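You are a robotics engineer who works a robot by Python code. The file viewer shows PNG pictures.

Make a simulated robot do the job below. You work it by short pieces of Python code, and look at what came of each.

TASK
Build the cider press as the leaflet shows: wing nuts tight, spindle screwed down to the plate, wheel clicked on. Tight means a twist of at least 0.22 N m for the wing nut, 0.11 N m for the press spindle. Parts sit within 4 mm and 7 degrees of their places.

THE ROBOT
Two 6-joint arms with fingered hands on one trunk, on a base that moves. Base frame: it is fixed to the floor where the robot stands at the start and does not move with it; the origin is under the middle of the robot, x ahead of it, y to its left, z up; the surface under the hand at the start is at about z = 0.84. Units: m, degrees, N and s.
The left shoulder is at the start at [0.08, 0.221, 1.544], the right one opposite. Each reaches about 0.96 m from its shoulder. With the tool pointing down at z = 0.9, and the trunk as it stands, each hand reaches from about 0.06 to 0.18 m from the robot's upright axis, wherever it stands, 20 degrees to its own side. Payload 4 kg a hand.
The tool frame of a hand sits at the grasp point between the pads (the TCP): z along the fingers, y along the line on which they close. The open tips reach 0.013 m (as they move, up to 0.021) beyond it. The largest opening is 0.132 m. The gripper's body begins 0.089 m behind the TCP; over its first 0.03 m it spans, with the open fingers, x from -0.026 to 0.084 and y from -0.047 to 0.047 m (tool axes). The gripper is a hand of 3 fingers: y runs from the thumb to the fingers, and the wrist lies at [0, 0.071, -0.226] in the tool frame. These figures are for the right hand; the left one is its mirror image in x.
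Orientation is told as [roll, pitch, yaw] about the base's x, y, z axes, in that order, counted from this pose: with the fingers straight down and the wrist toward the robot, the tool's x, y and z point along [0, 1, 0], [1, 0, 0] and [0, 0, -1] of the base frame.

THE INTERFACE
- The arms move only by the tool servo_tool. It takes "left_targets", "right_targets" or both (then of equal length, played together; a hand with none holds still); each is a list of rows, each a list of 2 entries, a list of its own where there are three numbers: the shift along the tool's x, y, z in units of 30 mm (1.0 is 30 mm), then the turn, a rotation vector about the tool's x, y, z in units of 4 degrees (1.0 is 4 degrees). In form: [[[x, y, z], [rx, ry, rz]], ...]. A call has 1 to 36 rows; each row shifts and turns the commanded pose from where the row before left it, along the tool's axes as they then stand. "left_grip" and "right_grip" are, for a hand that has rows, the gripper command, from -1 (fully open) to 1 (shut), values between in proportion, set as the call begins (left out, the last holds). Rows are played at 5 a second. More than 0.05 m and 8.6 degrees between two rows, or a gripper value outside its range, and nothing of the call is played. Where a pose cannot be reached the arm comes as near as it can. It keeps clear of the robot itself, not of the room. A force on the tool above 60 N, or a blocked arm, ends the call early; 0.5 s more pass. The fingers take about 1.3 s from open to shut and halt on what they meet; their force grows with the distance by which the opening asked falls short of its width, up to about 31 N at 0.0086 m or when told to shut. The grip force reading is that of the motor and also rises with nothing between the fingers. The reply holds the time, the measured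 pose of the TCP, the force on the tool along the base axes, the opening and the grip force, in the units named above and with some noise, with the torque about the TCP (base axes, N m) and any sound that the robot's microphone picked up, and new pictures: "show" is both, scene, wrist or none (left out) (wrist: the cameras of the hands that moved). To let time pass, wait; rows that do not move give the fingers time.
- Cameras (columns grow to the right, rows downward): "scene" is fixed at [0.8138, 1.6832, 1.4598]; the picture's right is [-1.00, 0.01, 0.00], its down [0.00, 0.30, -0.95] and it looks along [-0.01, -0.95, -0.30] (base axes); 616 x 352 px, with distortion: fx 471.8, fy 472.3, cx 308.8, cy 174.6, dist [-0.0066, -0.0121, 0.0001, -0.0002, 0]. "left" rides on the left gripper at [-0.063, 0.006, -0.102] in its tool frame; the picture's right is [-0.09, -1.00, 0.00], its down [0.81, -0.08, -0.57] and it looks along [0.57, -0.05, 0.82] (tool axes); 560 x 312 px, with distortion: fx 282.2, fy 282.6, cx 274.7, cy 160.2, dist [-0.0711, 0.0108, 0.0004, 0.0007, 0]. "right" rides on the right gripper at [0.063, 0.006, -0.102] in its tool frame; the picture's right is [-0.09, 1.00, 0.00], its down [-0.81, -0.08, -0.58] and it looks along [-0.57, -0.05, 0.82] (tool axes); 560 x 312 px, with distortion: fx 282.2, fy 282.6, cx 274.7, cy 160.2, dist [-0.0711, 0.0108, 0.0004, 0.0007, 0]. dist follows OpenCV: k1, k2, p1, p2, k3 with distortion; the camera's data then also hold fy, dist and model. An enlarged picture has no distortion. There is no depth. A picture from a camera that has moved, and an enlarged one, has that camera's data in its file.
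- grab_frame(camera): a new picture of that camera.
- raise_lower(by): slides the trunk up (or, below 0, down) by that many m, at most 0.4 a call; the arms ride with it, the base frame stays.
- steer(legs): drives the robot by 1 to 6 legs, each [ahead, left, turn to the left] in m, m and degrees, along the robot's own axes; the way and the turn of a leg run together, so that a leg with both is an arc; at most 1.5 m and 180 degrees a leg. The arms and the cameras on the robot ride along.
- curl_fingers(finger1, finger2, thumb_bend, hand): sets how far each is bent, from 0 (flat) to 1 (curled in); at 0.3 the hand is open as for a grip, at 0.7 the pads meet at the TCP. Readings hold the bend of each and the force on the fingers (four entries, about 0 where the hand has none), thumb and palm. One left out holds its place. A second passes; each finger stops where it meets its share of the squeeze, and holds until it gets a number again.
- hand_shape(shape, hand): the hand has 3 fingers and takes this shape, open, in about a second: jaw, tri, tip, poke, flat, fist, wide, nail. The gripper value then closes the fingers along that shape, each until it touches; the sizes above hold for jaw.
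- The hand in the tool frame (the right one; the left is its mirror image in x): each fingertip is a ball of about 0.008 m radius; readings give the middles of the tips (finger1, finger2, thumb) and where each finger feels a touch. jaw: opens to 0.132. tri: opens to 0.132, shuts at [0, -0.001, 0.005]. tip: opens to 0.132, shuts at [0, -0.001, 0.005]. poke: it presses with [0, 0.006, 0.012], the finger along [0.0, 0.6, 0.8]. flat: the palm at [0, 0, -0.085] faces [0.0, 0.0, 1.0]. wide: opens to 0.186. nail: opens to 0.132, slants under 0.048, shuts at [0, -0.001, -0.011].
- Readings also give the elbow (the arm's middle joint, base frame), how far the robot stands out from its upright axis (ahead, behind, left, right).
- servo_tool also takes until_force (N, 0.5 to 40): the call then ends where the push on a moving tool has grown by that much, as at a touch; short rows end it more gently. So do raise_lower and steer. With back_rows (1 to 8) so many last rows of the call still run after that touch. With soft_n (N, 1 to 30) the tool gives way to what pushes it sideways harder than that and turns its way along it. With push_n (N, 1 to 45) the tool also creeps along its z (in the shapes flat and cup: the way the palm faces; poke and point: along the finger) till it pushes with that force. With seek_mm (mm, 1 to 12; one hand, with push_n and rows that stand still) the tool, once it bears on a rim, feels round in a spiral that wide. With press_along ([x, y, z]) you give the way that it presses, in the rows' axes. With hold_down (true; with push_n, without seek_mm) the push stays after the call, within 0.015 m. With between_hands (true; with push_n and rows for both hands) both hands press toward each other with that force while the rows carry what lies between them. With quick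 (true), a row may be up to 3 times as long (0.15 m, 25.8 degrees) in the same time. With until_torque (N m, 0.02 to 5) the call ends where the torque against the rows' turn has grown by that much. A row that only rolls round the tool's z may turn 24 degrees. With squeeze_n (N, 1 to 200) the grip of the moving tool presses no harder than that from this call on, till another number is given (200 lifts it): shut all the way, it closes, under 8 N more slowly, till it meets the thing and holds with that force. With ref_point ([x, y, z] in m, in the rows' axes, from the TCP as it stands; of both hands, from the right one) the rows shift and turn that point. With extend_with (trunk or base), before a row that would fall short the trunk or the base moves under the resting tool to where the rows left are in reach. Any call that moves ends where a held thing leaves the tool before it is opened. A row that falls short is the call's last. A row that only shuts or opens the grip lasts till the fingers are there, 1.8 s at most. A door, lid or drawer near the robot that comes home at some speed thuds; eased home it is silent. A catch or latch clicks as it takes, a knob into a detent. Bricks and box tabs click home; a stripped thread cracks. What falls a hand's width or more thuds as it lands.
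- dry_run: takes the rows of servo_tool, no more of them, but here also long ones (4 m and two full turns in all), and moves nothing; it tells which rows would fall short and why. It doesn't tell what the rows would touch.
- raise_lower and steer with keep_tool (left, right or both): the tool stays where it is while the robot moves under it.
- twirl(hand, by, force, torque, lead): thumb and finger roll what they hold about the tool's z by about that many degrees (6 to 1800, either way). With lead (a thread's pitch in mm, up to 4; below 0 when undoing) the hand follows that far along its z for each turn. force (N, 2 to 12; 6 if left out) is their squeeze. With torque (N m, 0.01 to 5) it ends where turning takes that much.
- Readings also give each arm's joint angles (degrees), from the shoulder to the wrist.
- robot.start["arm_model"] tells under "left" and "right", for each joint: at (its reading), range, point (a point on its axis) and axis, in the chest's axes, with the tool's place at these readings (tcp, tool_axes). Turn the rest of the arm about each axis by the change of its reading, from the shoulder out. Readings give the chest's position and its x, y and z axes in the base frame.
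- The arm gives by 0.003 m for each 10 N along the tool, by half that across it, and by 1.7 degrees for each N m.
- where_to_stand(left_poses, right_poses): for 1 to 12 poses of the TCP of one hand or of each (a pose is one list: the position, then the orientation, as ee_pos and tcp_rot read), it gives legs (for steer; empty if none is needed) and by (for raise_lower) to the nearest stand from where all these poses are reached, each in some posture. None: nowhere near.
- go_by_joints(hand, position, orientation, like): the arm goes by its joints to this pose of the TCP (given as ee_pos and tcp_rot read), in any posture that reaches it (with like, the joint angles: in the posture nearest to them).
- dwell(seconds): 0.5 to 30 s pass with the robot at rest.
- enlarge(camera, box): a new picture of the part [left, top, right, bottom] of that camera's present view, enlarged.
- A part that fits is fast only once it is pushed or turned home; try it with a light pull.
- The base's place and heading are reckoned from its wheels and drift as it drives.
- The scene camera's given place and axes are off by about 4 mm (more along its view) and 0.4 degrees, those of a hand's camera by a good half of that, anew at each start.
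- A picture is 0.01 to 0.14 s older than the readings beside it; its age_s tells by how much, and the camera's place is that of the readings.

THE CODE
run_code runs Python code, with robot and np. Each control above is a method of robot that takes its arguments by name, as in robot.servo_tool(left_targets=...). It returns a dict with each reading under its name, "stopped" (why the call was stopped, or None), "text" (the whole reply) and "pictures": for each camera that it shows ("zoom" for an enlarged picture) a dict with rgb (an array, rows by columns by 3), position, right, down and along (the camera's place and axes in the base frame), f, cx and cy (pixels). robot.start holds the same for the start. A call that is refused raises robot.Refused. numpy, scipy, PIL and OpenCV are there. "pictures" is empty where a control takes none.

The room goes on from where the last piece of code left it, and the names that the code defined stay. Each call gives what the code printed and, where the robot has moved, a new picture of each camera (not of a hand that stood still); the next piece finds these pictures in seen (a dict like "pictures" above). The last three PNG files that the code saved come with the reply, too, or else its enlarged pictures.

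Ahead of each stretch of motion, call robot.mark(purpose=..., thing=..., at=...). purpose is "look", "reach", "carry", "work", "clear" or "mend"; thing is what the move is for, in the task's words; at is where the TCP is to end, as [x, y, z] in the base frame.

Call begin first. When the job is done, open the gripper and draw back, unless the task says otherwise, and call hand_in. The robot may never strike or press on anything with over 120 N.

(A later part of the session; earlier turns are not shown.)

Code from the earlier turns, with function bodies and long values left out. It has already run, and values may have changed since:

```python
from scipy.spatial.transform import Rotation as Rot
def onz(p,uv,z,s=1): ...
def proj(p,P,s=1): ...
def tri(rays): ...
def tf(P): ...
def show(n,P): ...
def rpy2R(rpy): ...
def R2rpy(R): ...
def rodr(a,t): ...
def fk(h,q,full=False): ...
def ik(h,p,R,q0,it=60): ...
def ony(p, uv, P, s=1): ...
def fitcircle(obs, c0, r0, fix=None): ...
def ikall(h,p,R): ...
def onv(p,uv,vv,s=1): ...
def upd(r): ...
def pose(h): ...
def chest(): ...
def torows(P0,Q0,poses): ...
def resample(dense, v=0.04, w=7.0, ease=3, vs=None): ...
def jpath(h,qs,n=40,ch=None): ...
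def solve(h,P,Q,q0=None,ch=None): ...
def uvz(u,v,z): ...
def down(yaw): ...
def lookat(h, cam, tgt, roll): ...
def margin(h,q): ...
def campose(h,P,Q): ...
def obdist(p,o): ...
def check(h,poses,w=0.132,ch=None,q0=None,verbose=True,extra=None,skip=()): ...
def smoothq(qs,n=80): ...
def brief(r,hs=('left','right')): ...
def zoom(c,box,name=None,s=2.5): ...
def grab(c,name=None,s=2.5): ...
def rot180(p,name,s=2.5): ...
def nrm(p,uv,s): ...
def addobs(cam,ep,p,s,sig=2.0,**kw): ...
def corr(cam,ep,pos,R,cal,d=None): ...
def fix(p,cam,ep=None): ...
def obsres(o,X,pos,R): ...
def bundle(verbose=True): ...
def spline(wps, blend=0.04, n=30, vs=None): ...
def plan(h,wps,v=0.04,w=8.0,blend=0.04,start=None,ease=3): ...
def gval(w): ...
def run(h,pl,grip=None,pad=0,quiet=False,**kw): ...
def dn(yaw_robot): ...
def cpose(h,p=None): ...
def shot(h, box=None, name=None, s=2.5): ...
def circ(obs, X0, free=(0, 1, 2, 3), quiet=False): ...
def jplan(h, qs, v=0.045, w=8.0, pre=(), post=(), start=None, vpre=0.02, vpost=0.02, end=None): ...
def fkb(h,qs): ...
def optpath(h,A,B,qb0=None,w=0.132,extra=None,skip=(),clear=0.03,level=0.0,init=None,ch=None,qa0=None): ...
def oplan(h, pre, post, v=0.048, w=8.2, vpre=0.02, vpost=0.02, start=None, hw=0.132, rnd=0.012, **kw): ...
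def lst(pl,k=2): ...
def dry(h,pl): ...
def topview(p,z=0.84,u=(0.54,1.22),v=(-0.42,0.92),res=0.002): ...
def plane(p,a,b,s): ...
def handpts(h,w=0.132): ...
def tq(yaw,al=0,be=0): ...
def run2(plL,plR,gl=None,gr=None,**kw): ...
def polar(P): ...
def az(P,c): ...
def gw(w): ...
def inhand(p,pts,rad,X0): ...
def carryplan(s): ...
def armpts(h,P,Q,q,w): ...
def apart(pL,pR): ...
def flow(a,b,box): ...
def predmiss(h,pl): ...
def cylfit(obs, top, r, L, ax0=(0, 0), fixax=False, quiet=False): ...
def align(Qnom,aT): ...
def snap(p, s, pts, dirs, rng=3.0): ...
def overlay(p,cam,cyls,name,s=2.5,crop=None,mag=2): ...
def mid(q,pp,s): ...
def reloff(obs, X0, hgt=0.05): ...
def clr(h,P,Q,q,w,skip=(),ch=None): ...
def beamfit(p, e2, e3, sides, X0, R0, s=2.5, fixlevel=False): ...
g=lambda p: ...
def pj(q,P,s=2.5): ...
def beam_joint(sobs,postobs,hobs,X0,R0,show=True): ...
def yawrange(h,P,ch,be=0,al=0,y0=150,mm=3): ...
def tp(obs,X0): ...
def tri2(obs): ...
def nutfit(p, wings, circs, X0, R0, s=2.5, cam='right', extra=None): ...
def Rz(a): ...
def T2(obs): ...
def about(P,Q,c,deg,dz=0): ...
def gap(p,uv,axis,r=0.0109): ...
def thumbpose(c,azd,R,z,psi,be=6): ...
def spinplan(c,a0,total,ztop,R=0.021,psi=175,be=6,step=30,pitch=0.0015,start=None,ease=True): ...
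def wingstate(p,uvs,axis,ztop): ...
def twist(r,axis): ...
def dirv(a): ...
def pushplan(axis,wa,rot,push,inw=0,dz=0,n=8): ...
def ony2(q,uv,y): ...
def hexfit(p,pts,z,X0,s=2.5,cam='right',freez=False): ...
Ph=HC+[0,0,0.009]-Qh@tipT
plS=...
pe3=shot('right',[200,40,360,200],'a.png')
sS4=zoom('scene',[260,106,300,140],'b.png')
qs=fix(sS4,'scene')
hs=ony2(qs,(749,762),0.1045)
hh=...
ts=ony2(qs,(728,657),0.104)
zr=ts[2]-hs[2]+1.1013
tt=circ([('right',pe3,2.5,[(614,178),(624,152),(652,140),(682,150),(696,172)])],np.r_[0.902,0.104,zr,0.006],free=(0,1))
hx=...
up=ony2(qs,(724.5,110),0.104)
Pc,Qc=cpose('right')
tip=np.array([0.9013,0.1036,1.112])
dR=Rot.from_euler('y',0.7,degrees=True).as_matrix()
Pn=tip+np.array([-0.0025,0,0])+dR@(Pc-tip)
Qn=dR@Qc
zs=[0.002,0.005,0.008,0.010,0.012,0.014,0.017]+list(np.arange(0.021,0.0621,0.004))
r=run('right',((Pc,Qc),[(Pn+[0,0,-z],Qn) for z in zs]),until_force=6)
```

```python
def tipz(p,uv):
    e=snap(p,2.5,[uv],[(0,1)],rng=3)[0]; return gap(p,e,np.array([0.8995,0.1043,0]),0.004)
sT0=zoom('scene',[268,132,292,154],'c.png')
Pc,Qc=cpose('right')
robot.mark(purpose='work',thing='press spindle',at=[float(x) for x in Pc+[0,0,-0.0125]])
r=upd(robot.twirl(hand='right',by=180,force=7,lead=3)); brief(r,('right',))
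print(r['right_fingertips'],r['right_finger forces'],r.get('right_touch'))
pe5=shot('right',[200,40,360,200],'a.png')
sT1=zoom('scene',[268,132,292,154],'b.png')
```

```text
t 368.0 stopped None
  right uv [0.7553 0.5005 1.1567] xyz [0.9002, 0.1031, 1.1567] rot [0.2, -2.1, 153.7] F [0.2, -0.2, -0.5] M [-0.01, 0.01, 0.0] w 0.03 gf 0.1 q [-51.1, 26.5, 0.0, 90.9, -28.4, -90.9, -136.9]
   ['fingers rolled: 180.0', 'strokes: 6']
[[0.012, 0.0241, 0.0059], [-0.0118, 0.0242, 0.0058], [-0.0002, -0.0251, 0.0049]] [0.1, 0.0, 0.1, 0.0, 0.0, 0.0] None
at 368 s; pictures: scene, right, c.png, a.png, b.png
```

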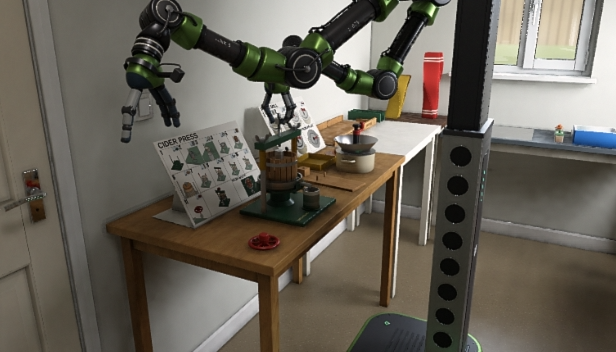

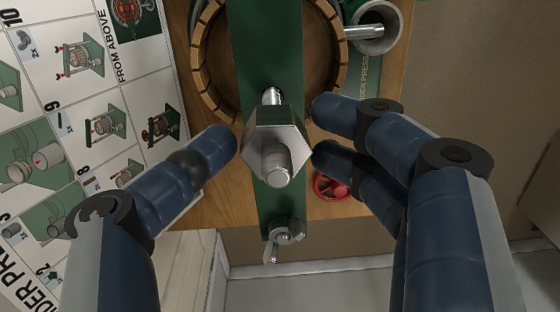

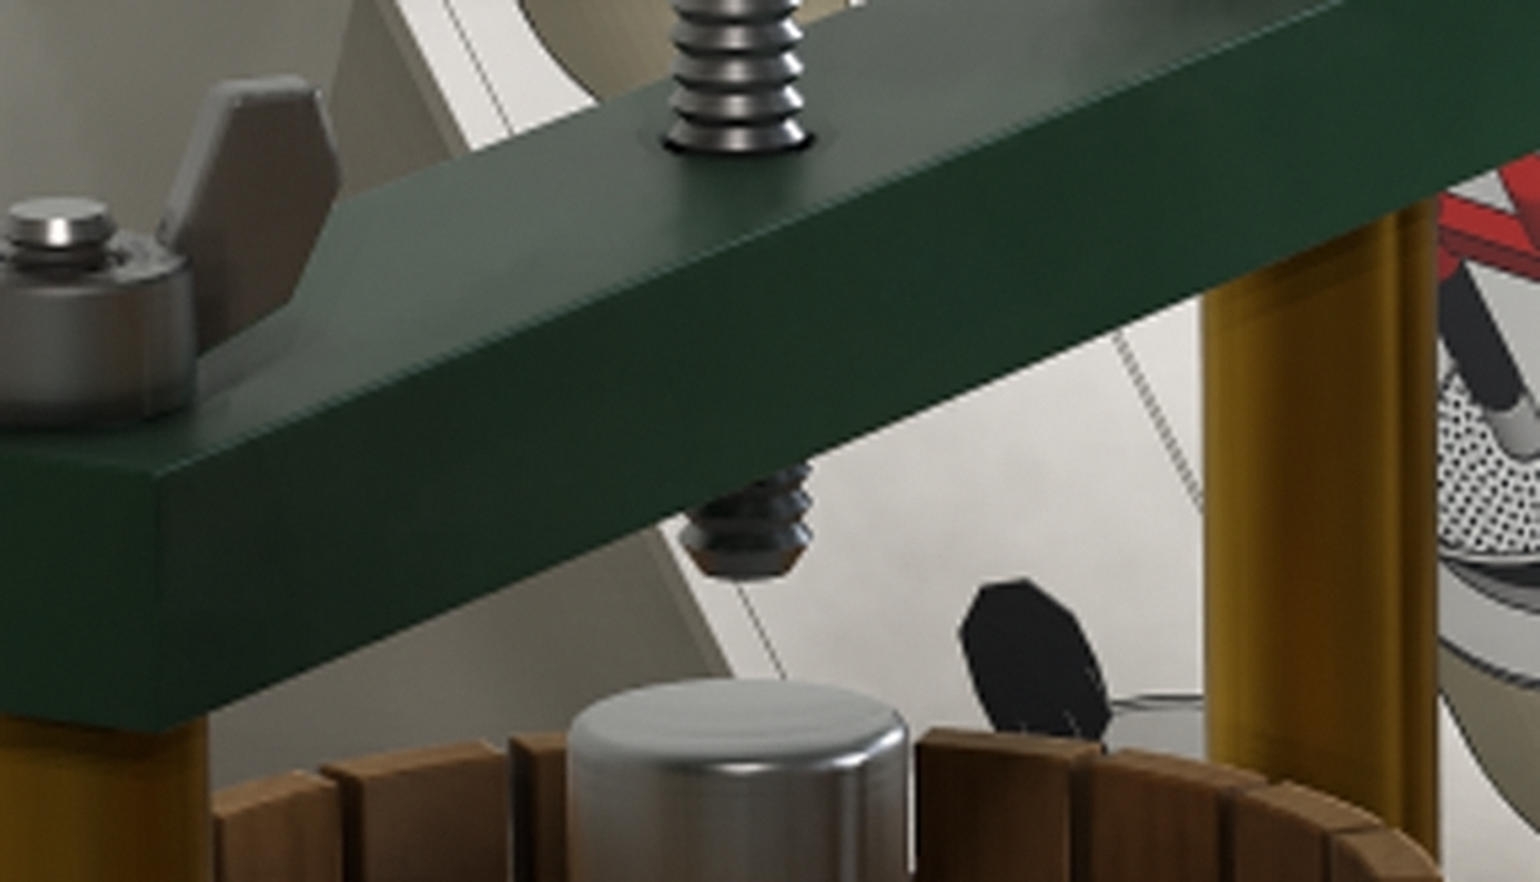

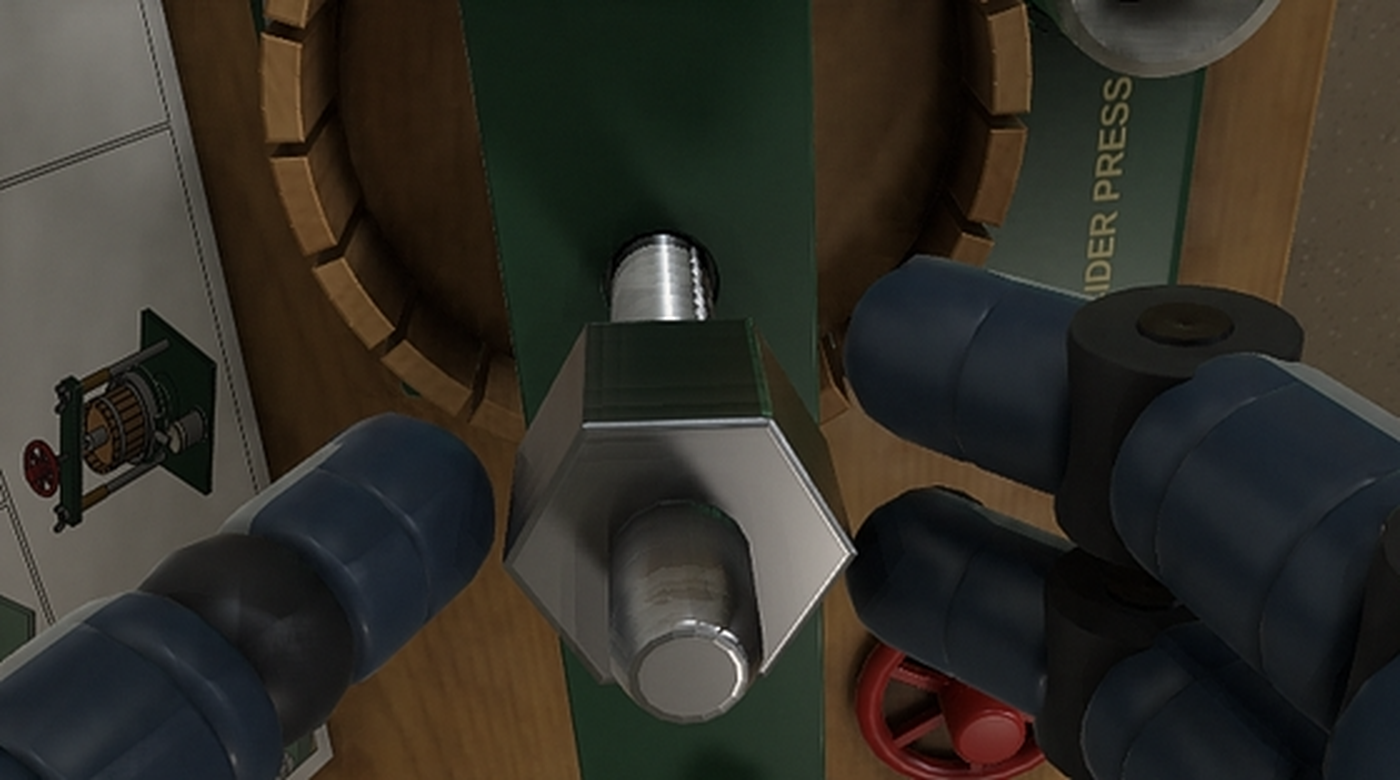

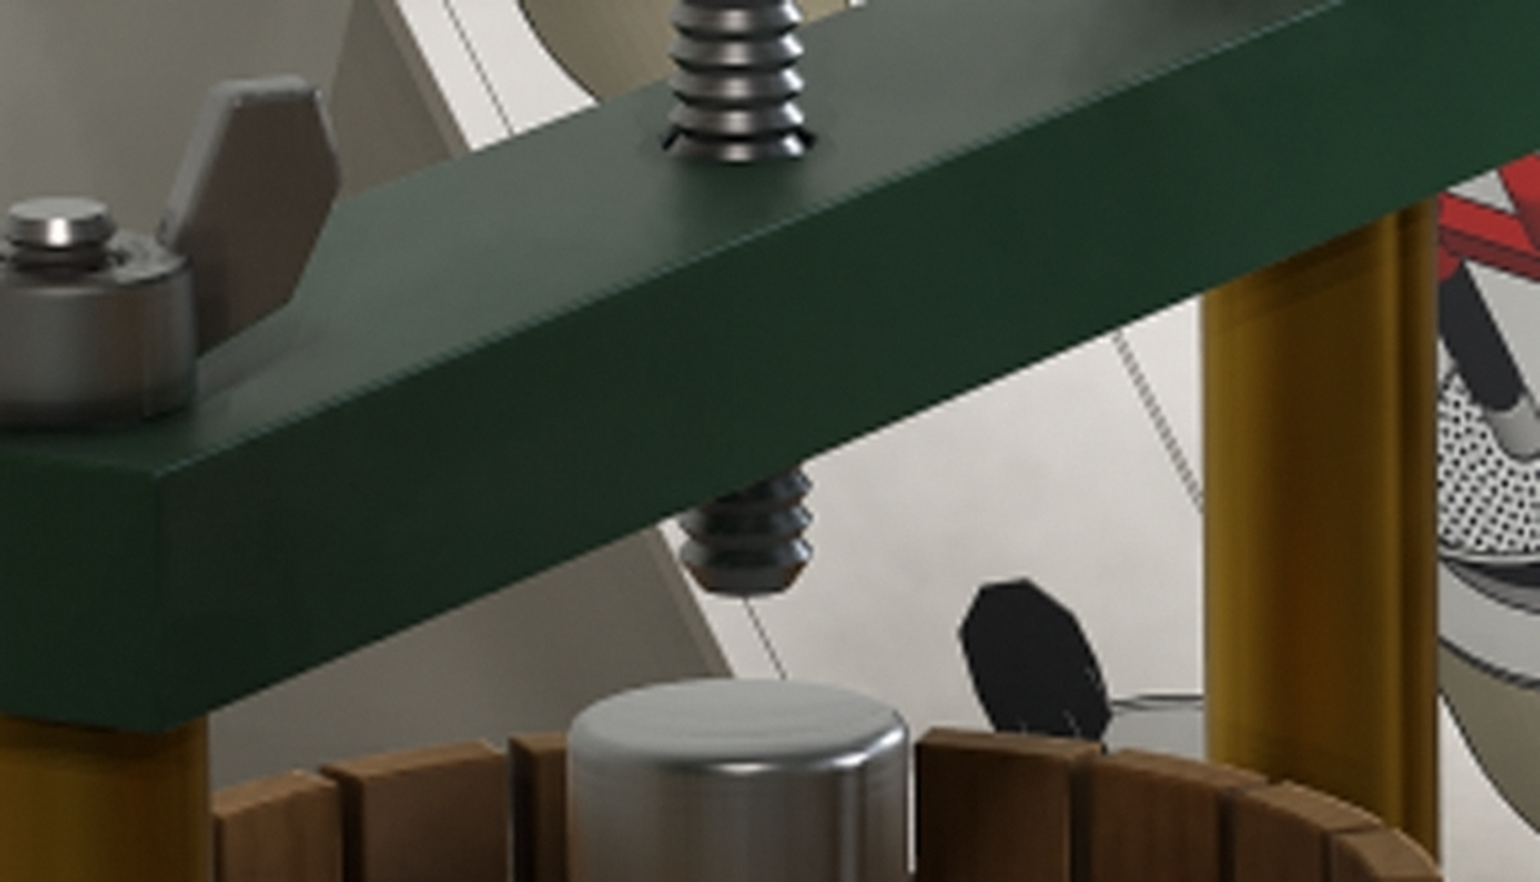

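```python
z0=tipz(sT0,(745,580)); z1=tipz(sT1,(745,597)); qs=fix(sT1,'scene'); zp=ony2(qs,(738,718),0.1050)[2]; print(z0,z1,'peg',zp)
Pc,Qc=cpose('right')
S0=Pc+Qc@np.array([0,-0.0006,0])
def stadium(hx=0.021,hy=0.009):
    pts=[]
    pts+= [(x,hy) for x in np.linspace(0,hx,40)]
    pts+= [(hx+hy*np.sin(t),hy*np.cos(t)) for t in np.linspace(0,np.pi,40)[1:]]
    pts+= [(x,-hy) for x in np.linspace(hx,-hx,80)[1:]]
    pts+= [(-hx-hy*np.sin(t),-hy*np.cos(t)) for t in np.linspace(0,np.pi,40)[1:]]
    pts+= [(x,hy) for x in np.linspace(-hx,0,40)[1:]]
    pts=np.array(pts); sl=np.r_[0,np.cumsum(np.linalg.norm(np.diff(pts,axis=0),axis=1))]; return pts,sl
SPTS,SSL=stadium(); LOOP=SSL[-1]; print(LOOP)
def looppose(S,Q,u,dz):
    s=(u%1)*LOOP; h=np.array([np.interp(s,SSL,SPTS[:,0]),np.interp(s,SSL,SPTS[:,1])])
    ex_=np.r_[Q[:2,0],0]; ey_=np.r_[Q[:2,1],0]
    return (S+ex_*h[0]+ey_*h[1]+[0,0,dz],Q)
us=np.arange(1,27)/14.0; us=np.r_[us[us<1.72],1.75]
ps=[(S0+Qc@np.array([0.001,0.006,0]),Qc)]+[looppose(S0,Qc,u,-0.0025*u) for u in us]
plR=((Pc,Qc),ps); print(len(ps)); check('right',ps,w=0.034)
if dry('right',plR):
    robot.mark(purpose='work',thing='press spindle',at=[float(x) for x in ps[-1][0]])
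    r=run('right',plR,squeeze_n=12)
    print(r['right_fingertips'],r['right_finger forces'],r.get('right_touch'))
    pe6=shot('right',None,'a.png')
    sT2=zoom('scene',[268,132,292,154],'b.png')
```

```text
1.0630741969005293 1.061614657213119 peg 1.0499214092238227
0.14053337991361906
26
right 26 rows; ik err 0.0002 margin 23 jump 2 q [ -53.   30.    0.   84.  -29.  -89. -134.] [('beamP', (0.035, 25)), ('nutR', (0.04, 18)), ('nutL', (0.041, 24)), ('postR', (0.056, 18)), ('postL', (0.058, 24))]
dry: ['every row is in reach']
t 373.8 stopped None
  right uv [0.7539 0.5301 1.152 ] xyz [0.9124, 0.1301, 1.152] rot [0.2, -2.1, 153.7] F [-0.5, 0.2, 0.2] M [-0.01, 0.01, 0.02] w 0.0326 gf 0.0 q [-53.1, 29.6, 0.0, 84.9, -29.2, -89.2, -134.0]
   ["right joints allow a turn about the tool's z of: [50.0, -40.0]"]
   cam-pose [0.9125 0.1301 1.1518] miss mm [-1.6  0.1  0.4] deg [0.02 0.07 0.02]
[[0.0123, 0.0236, 0.0053], [-0.0124, 0.0245, 0.0054], [-0.0002, -0.0245, 0.0036]] [0.0, 0.0, 0.1, 0.0, 0.0, 0.0] None
at 374 s; pictures: scene, right, a.png, b.png
```

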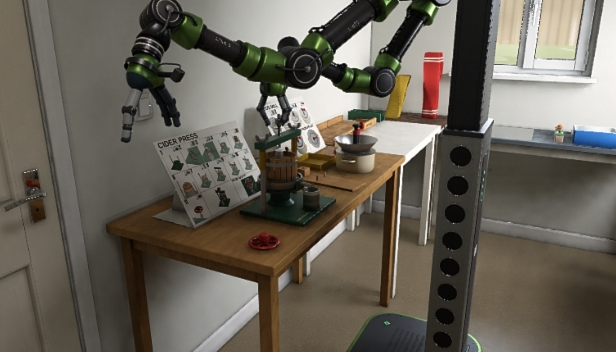

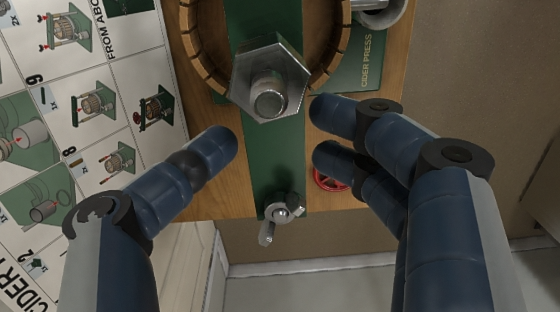

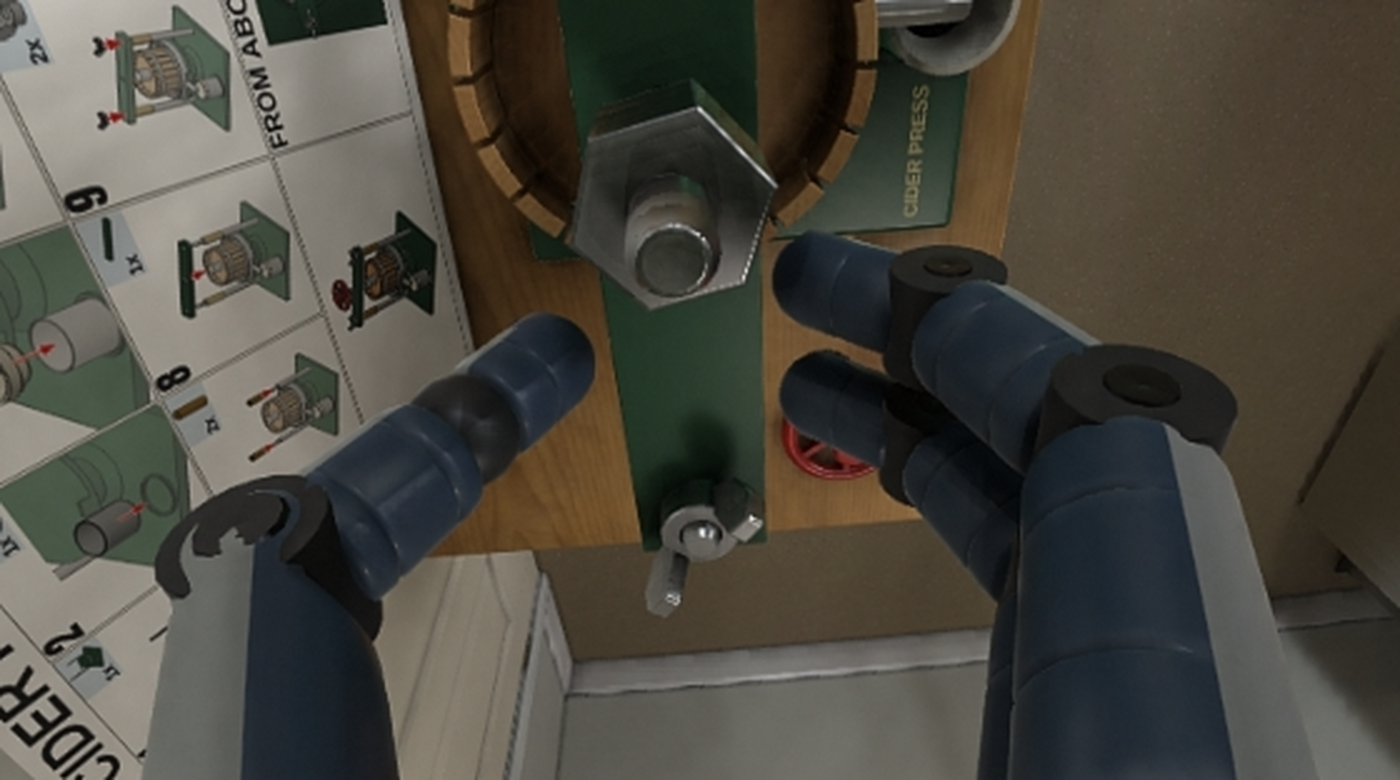

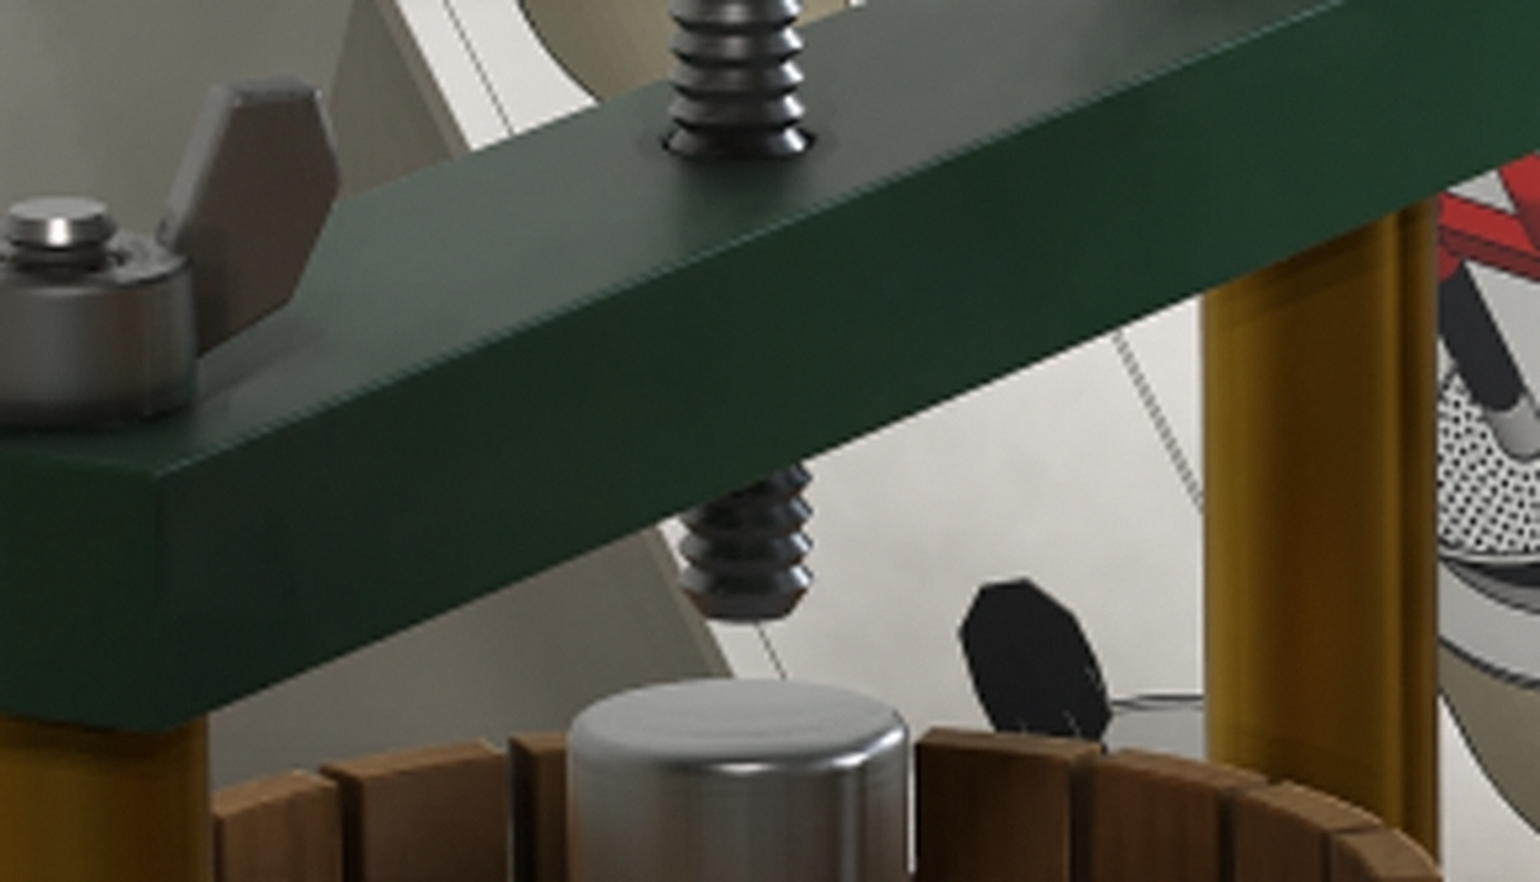

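```python
z2=tipz(sT2,(745,622)); print(z2,z2-zp)
SPTS,SSL=stadium(0.021,0.0105); LOOP=SSL[-1]
Pc,Qc=cpose('right')
hx=circ([('right',pe6,2.5,[(700,106),(778,187),(752,285),(650,309),(570,242),(590,137)])],np.r_[0.8995,0.104,z2+0.1003,0.015],free=(0,1)); print(Qc.T@(hx[:3]-Pc))
S1=S0.copy(); S1[2]=S0[2]-(z1-z2)-0.0005
us=1.75+np.arange(1,31)/15.0
ps=[looppose(S1,Qc,u,-0.0014*(u-1.75)) for u in us]
print(((looppose(S1,Qc,1.75,0)[0]-Pc)*1000).round(1))
r=run('right',((Pc,Qc),ps),squeeze_n=18)
sT3=zoom('scene',[268,132,292,154],'b.png')
pe7=shot('right',None,'a.png')
```

```text
1.0592705343595334 0.009349125135710734
fit [0.8983 0.1045 1.1596 0.015 ] uv [0.753  0.5009] rms px 1.9
[ 0.0293  0.0016 -0.0076]
[2.2 1.2 1.1]
t 380.3 stopped None
  right uv [0.7577 0.5325 1.1514] xyz [0.9169, 0.1305, 1.1514] rot [0.2, -2.1, 153.7] F [0.1, -0.2, -0.1] M [0.0, 0.01, -0.03] w 0.0302 gf 0.1 q [-53.0, 30.0, 0.0, 84.1, -29.2, -88.8, -133.8]
   ["right joints allow a turn about the tool's z of: [50.0, -40.0]"]
   cam-pose [0.9157 0.1303 1.151 ] miss mm [ 1.  -1.   0.8] deg [ 0.   -0.06 -0.03]
at 380 s; pictures: scene, right, b.png, a.png
```

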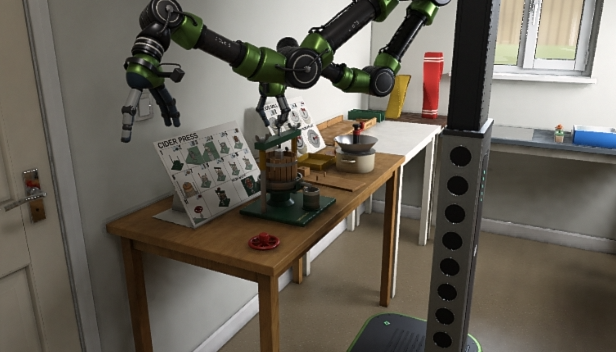

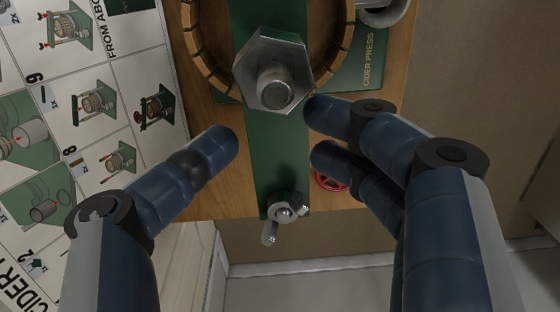

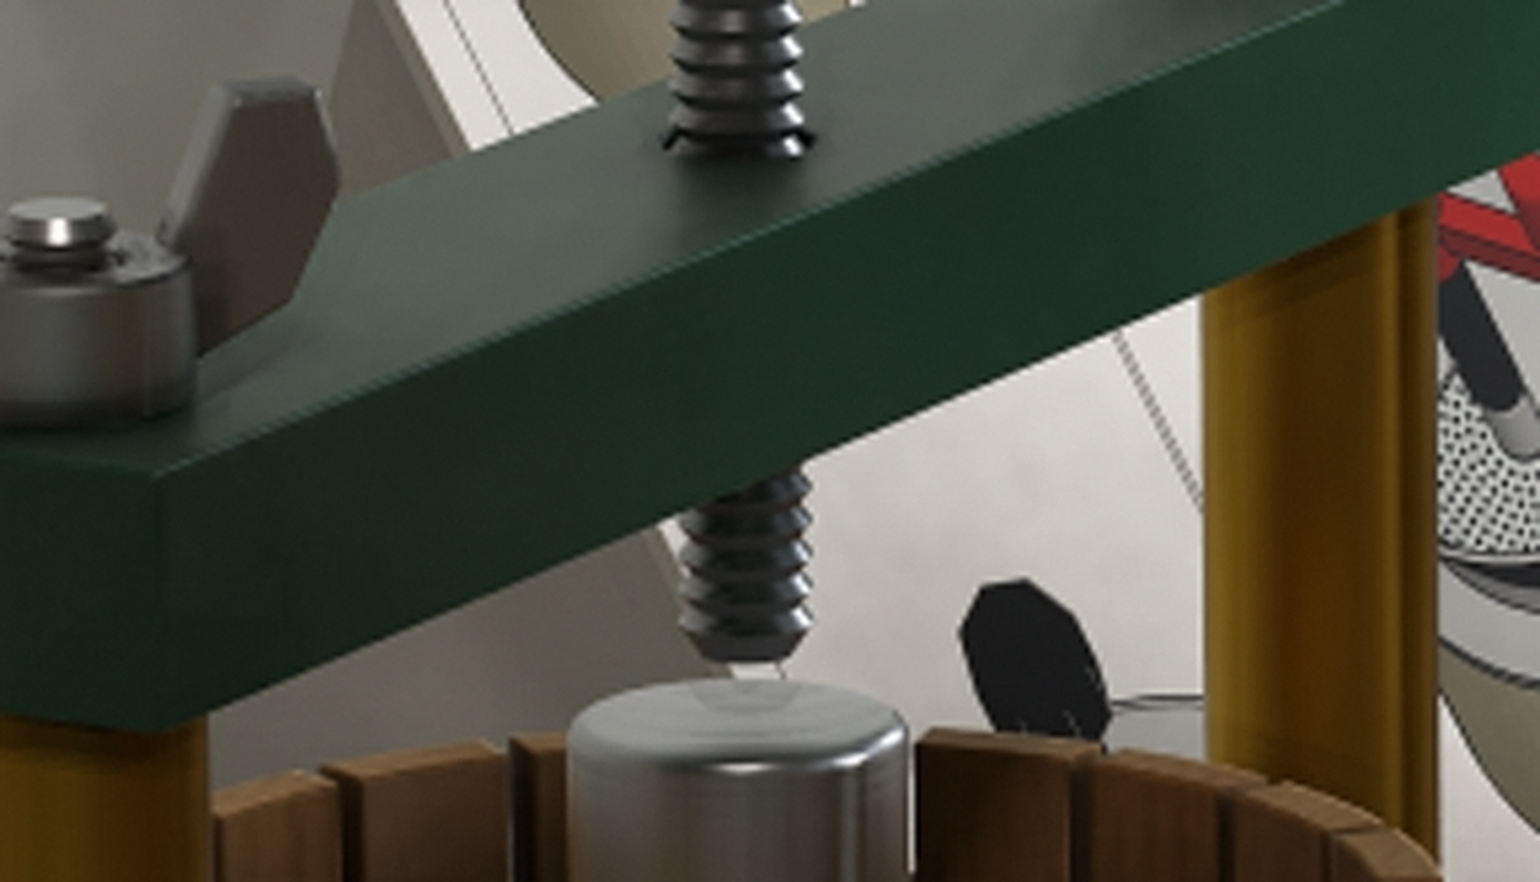

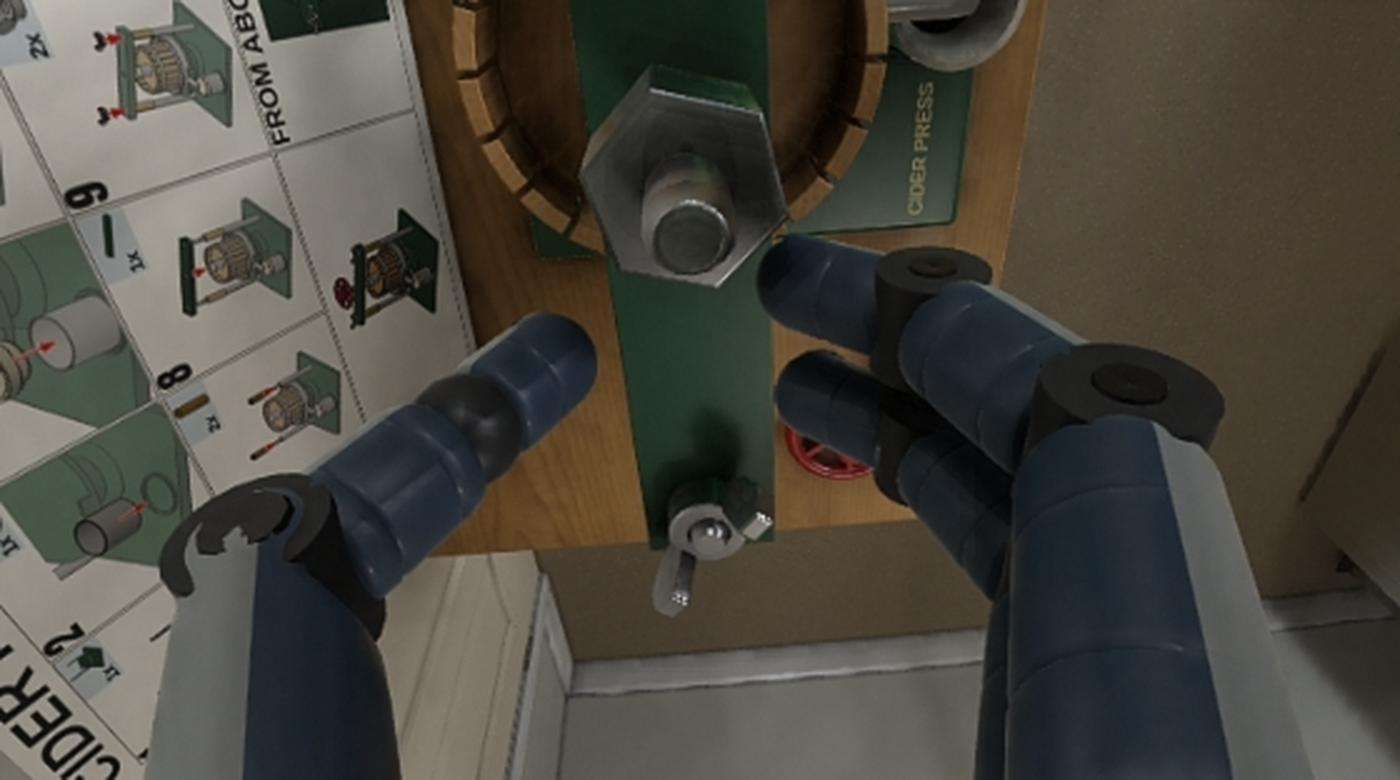

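```python
z3=tipz(sT3,(745,662)); print(z3,z3-zp)
Pc,Qc=cpose('right')
S1=S0.copy(); S1[2]=S0[2]-(z1-z3)
us=1.75+np.arange(1,31)/15.0
ps=[looppose(S1,Qc,u,-0.0018*(u-1.75)) for u in us]
print(((looppose(S1,Qc,1.75,0)[0]-Pc)*1000).round(1))
r=run('right',((Pc,Qc),ps))
sT4=zoom('scene',[268,132,292,154],'b.png')
pe8=shot('right',None,'a.png')
```

```text
1.0556782753542289 0.0057568661304061575
[-1.   1.  -1.1]
t 386.9 stopped None
  right uv [0.7555 0.5336 1.1458] xyz [0.9154, 0.1325, 1.1458] rot [0.2, -2.1, 153.6] F [-0.5, 1.0, -0.5] M [0.0, 0.02, 0.03] w 0.0313 gf 0.1 q [-53.2, 29.8, 0.0, 83.6, -29.3, -88.3, -133.3]
   ["right joints allow a turn about the tool's z of: [50.0, -40.0]"]
   cam-pose [0.9145 0.1323 1.146 ] miss mm [-0.2  0.9 -0.3] deg [-0.03  0.01 -0.08]
at 387 s; pictures: scene, right, b.png, a.png
```

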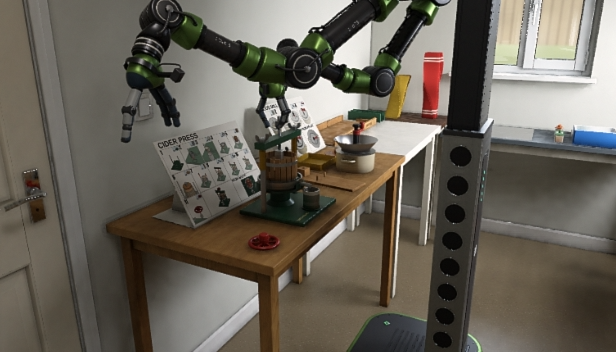

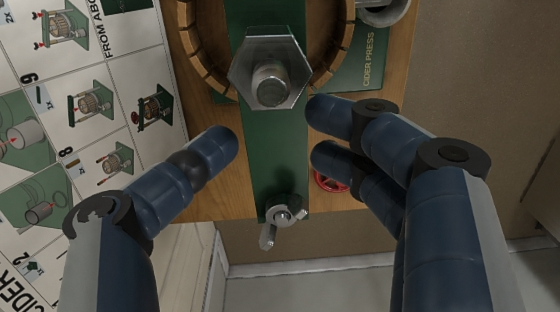

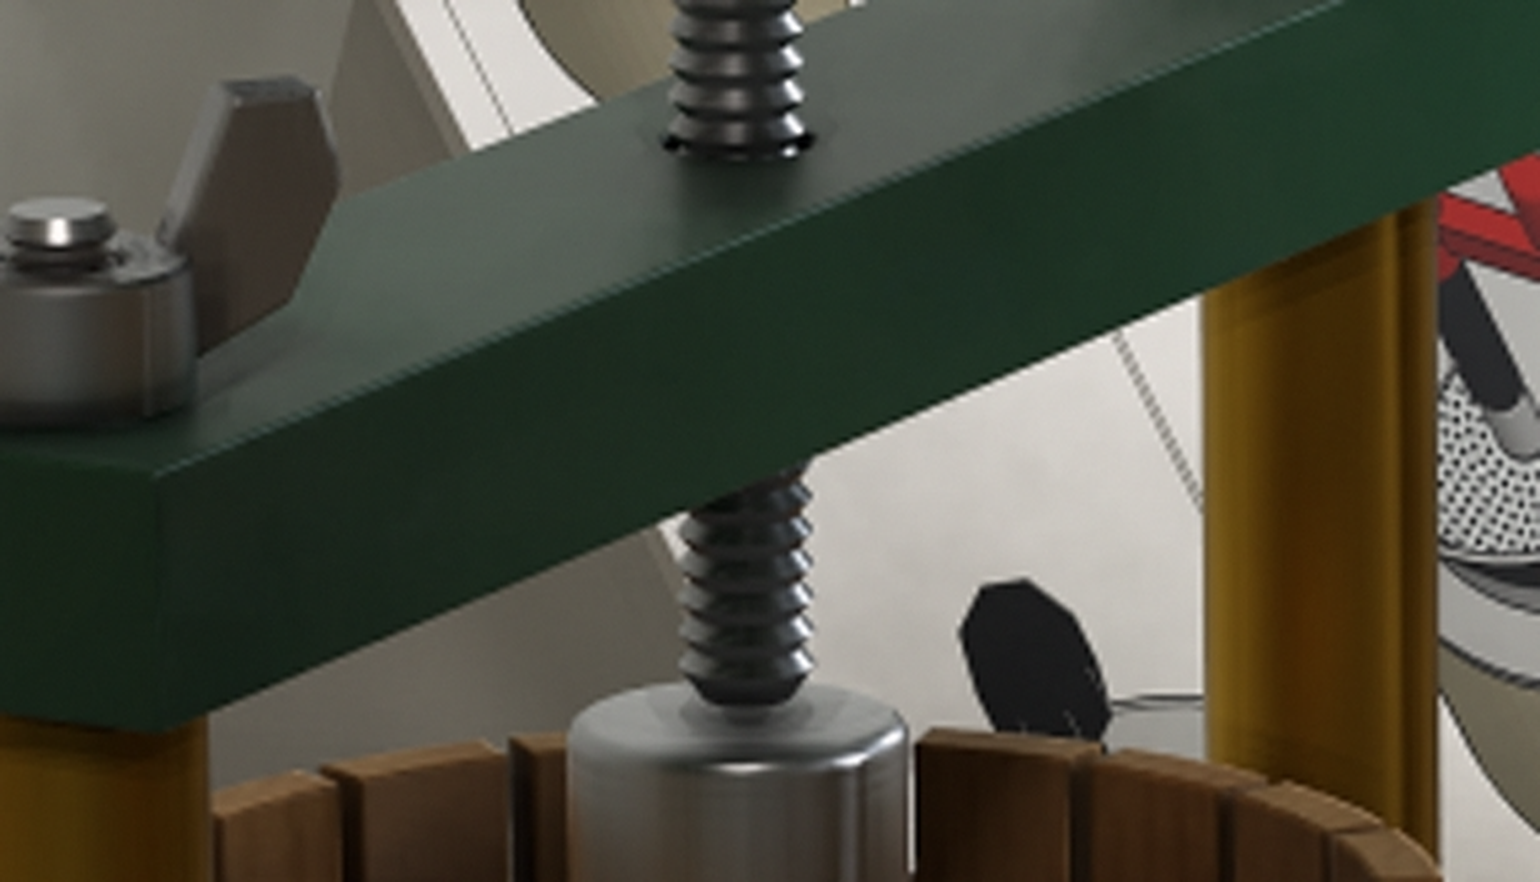

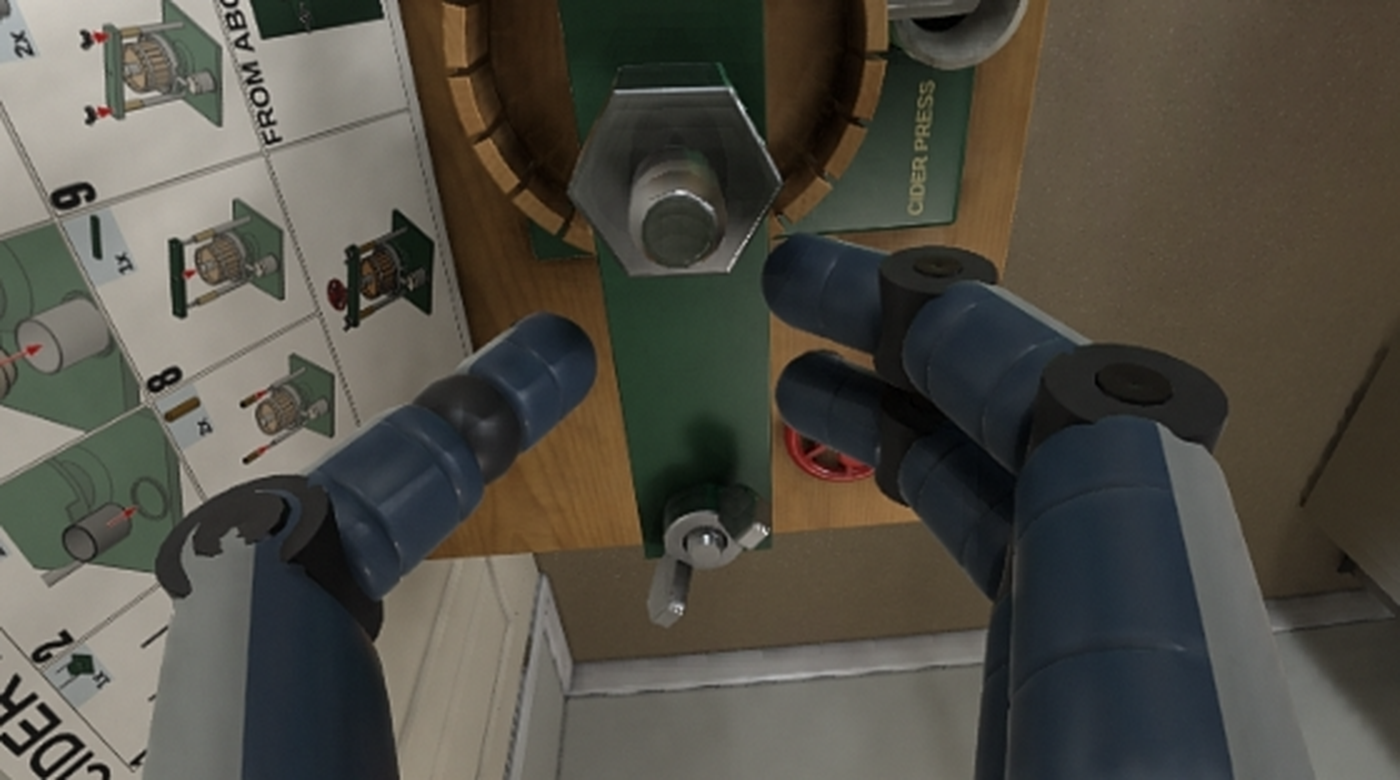

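```python
z4=gap(sT4,(748,707),np.array([0.8995,0.1043,0]),0.004); print(z4,z4-zp)
Pc,Qc=cpose('right')
S1=S0.copy(); S1[2]=S0[2]-(z1-z4)
us=1.75+np.arange(1,12)/15.0
ps=[looppose(S1,Qc,u,-0.0016*(u-1.75)) for u in us]
ps+=[(S1+Qc@np.array([0,-0.004,0])+[0,0,-0.0013],Qc),(S1+[0,0,-0.0013],Qc)]
r=run('right',((Pc,Qc),ps))
print(r['right_fingertips'],r['right_finger forces'])
sT5=zoom('scene',[268,132,292,154],'b.png')
pe9=shot('right',[200,40,360,200],'a.png')
```

```text
1.0517699788826143 0.0018485696587915434
t 390.1 stopped None
  right uv [0.7562 0.5019 1.1435] xyz [0.9016, 0.1039, 1.1435] rot [0.2, -2.1, 153.7] F [-0.3, 0.0, 0.4] M [0.03, -0.02, 0.01] w 0.0311 gf 0.0 q [-51.1, 26.0, 0.0, 89.4, -28.3, -89.0, -136.0]
   ["right joints allow a turn about the tool's z of: [50.0, -30.0]"]
   cam-pose [0.9014 0.1037 1.1431] miss mm [ 0.7  0.6 -1.6] deg [-0.07  0.02  0.09]
[[0.0122, 0.0237, 0.0054], [-0.012, 0.0201, 0.0043], [-0.0002, -0.0245, 0.0036]] [0.0, 0.6, 0.0, 0.0, 0.0, 0.0]
at 390 s; pictures: scene, right, b.png, a.png
```

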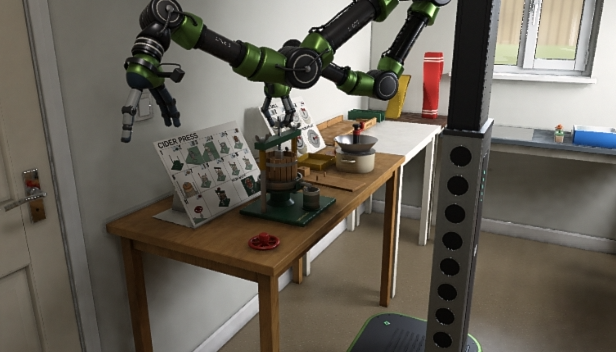

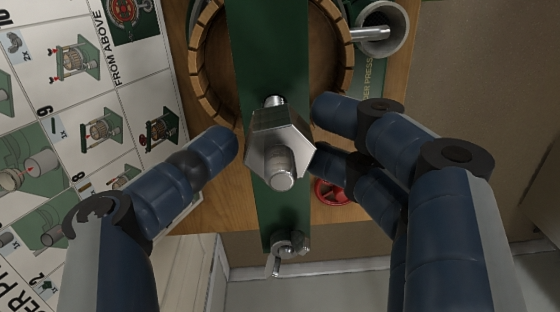

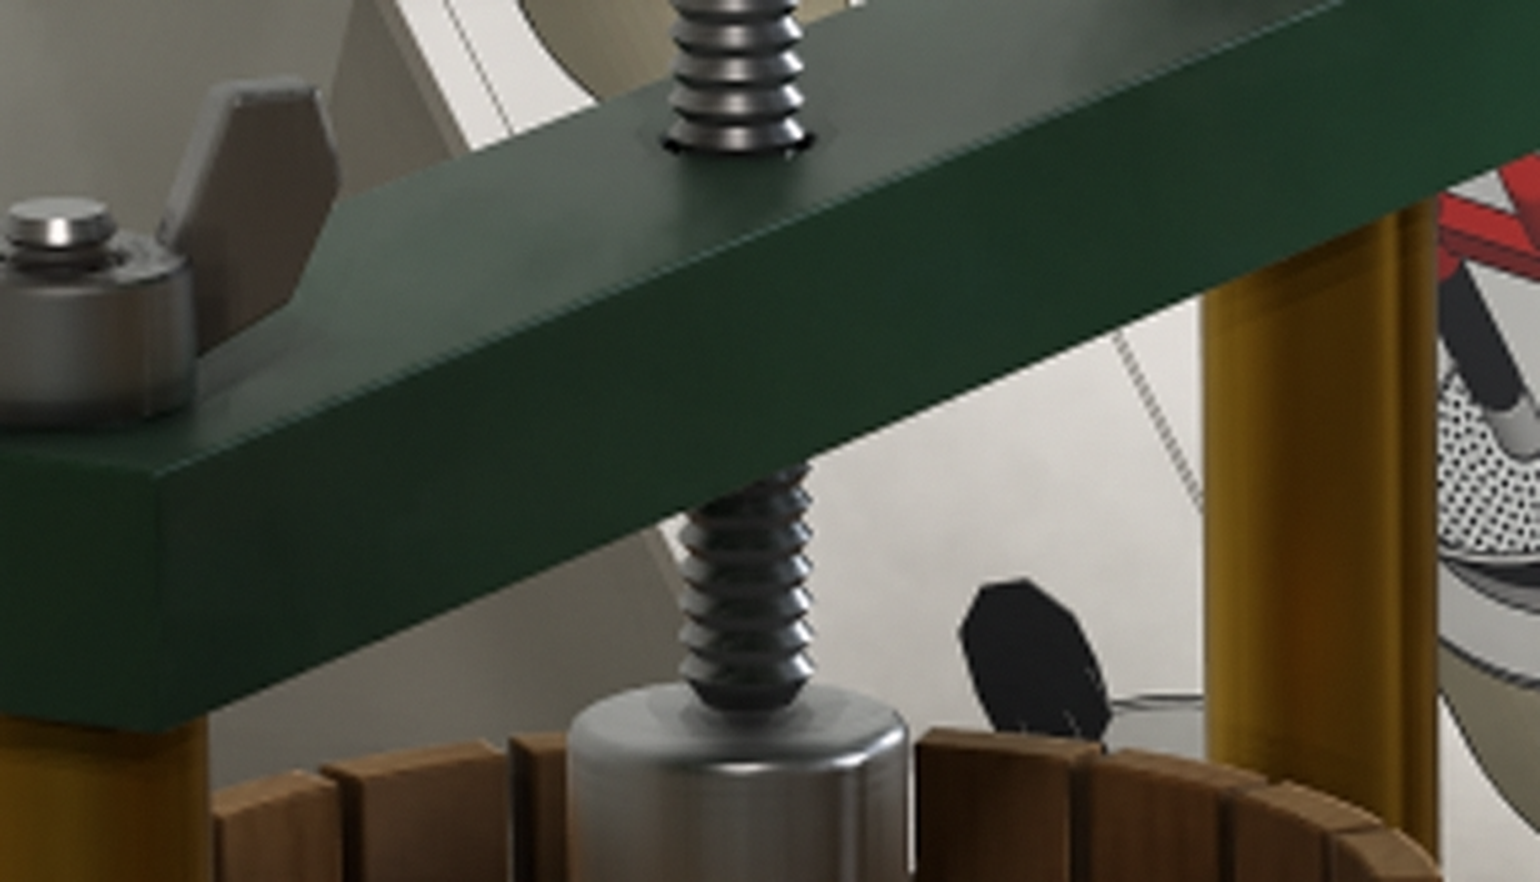

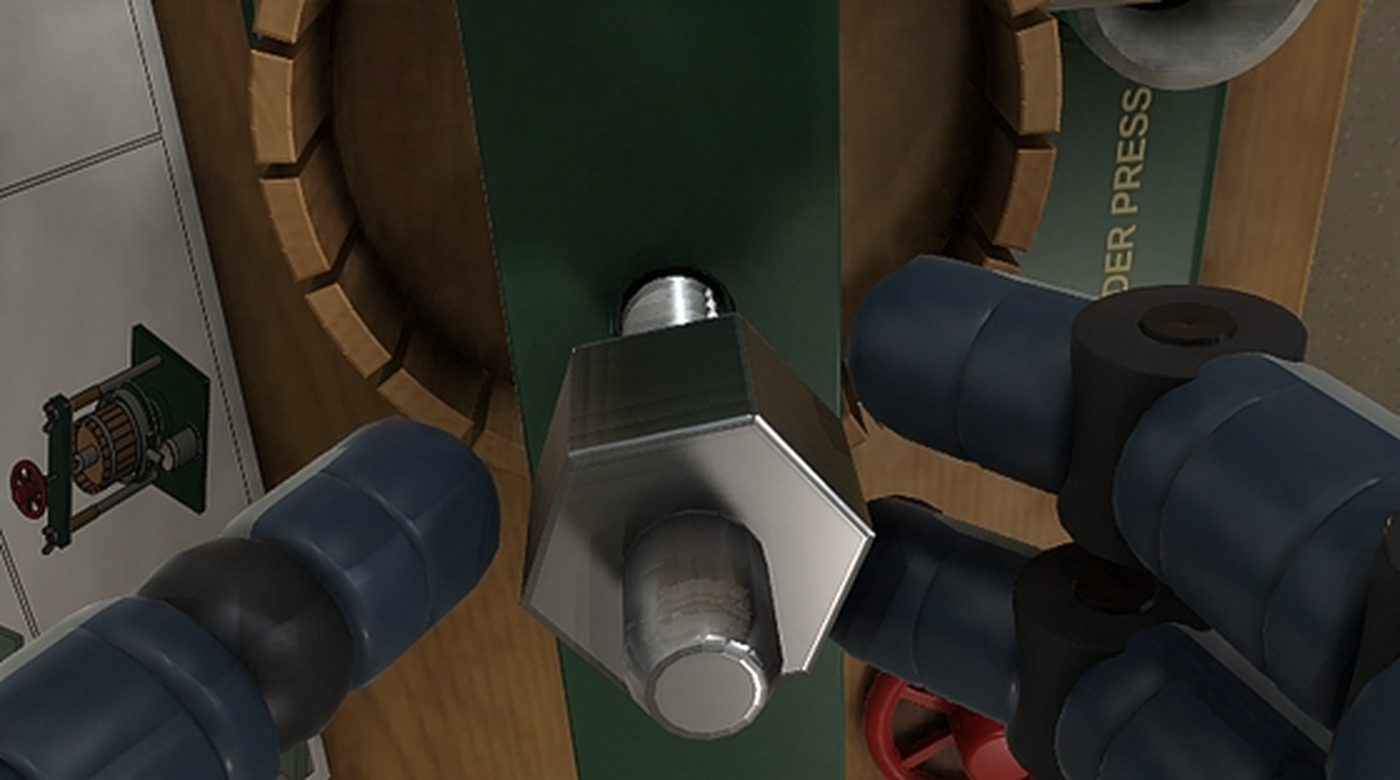

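```python
Pc,Qc=cpose('right')
hx=circ([('right',pe9,2.5,[(756,415),(874,535),(806,671),(523,601),(569,451)])],np.r_[0.8995,0.104,1.1517,0.015],free=(0,1,2)); print(Qc.T@(hx[:3]-Pc))
q=fix(pe9,'right'); a=[np.degrees(np.arctan2(*(tf(onz(q,uv,hx[2],2.5))-tf(hx[:3]))[1::-1]))%60 for uv in [(756,415),(874,535),(806,671),(523,601),(569,451)]]; print(a)
ph=np.degrees(np.angle(np.exp(1j*np.radians(np.array(a)*6)).mean()))/6%60
psi=[p for p in ph+30+60*np.arange(6) if 152<p<=212][0]; print(ph,psi)
```

```text
fit [0.8994 0.1048 1.1506 0.015 ] uv [0.7538 0.5016] rms px 0.9
[ 0.      0.0026 -0.0074]
[np.float64(7.457415783843317), np.float64(6.432103055625959), np.float64(6.626598592412577), np.float64(7.348841973872803), np.float64(7.223201890515611)]
7.017679979618316 157.01767997961832
at 390 s; pictures: none, as the robot has not moved
```

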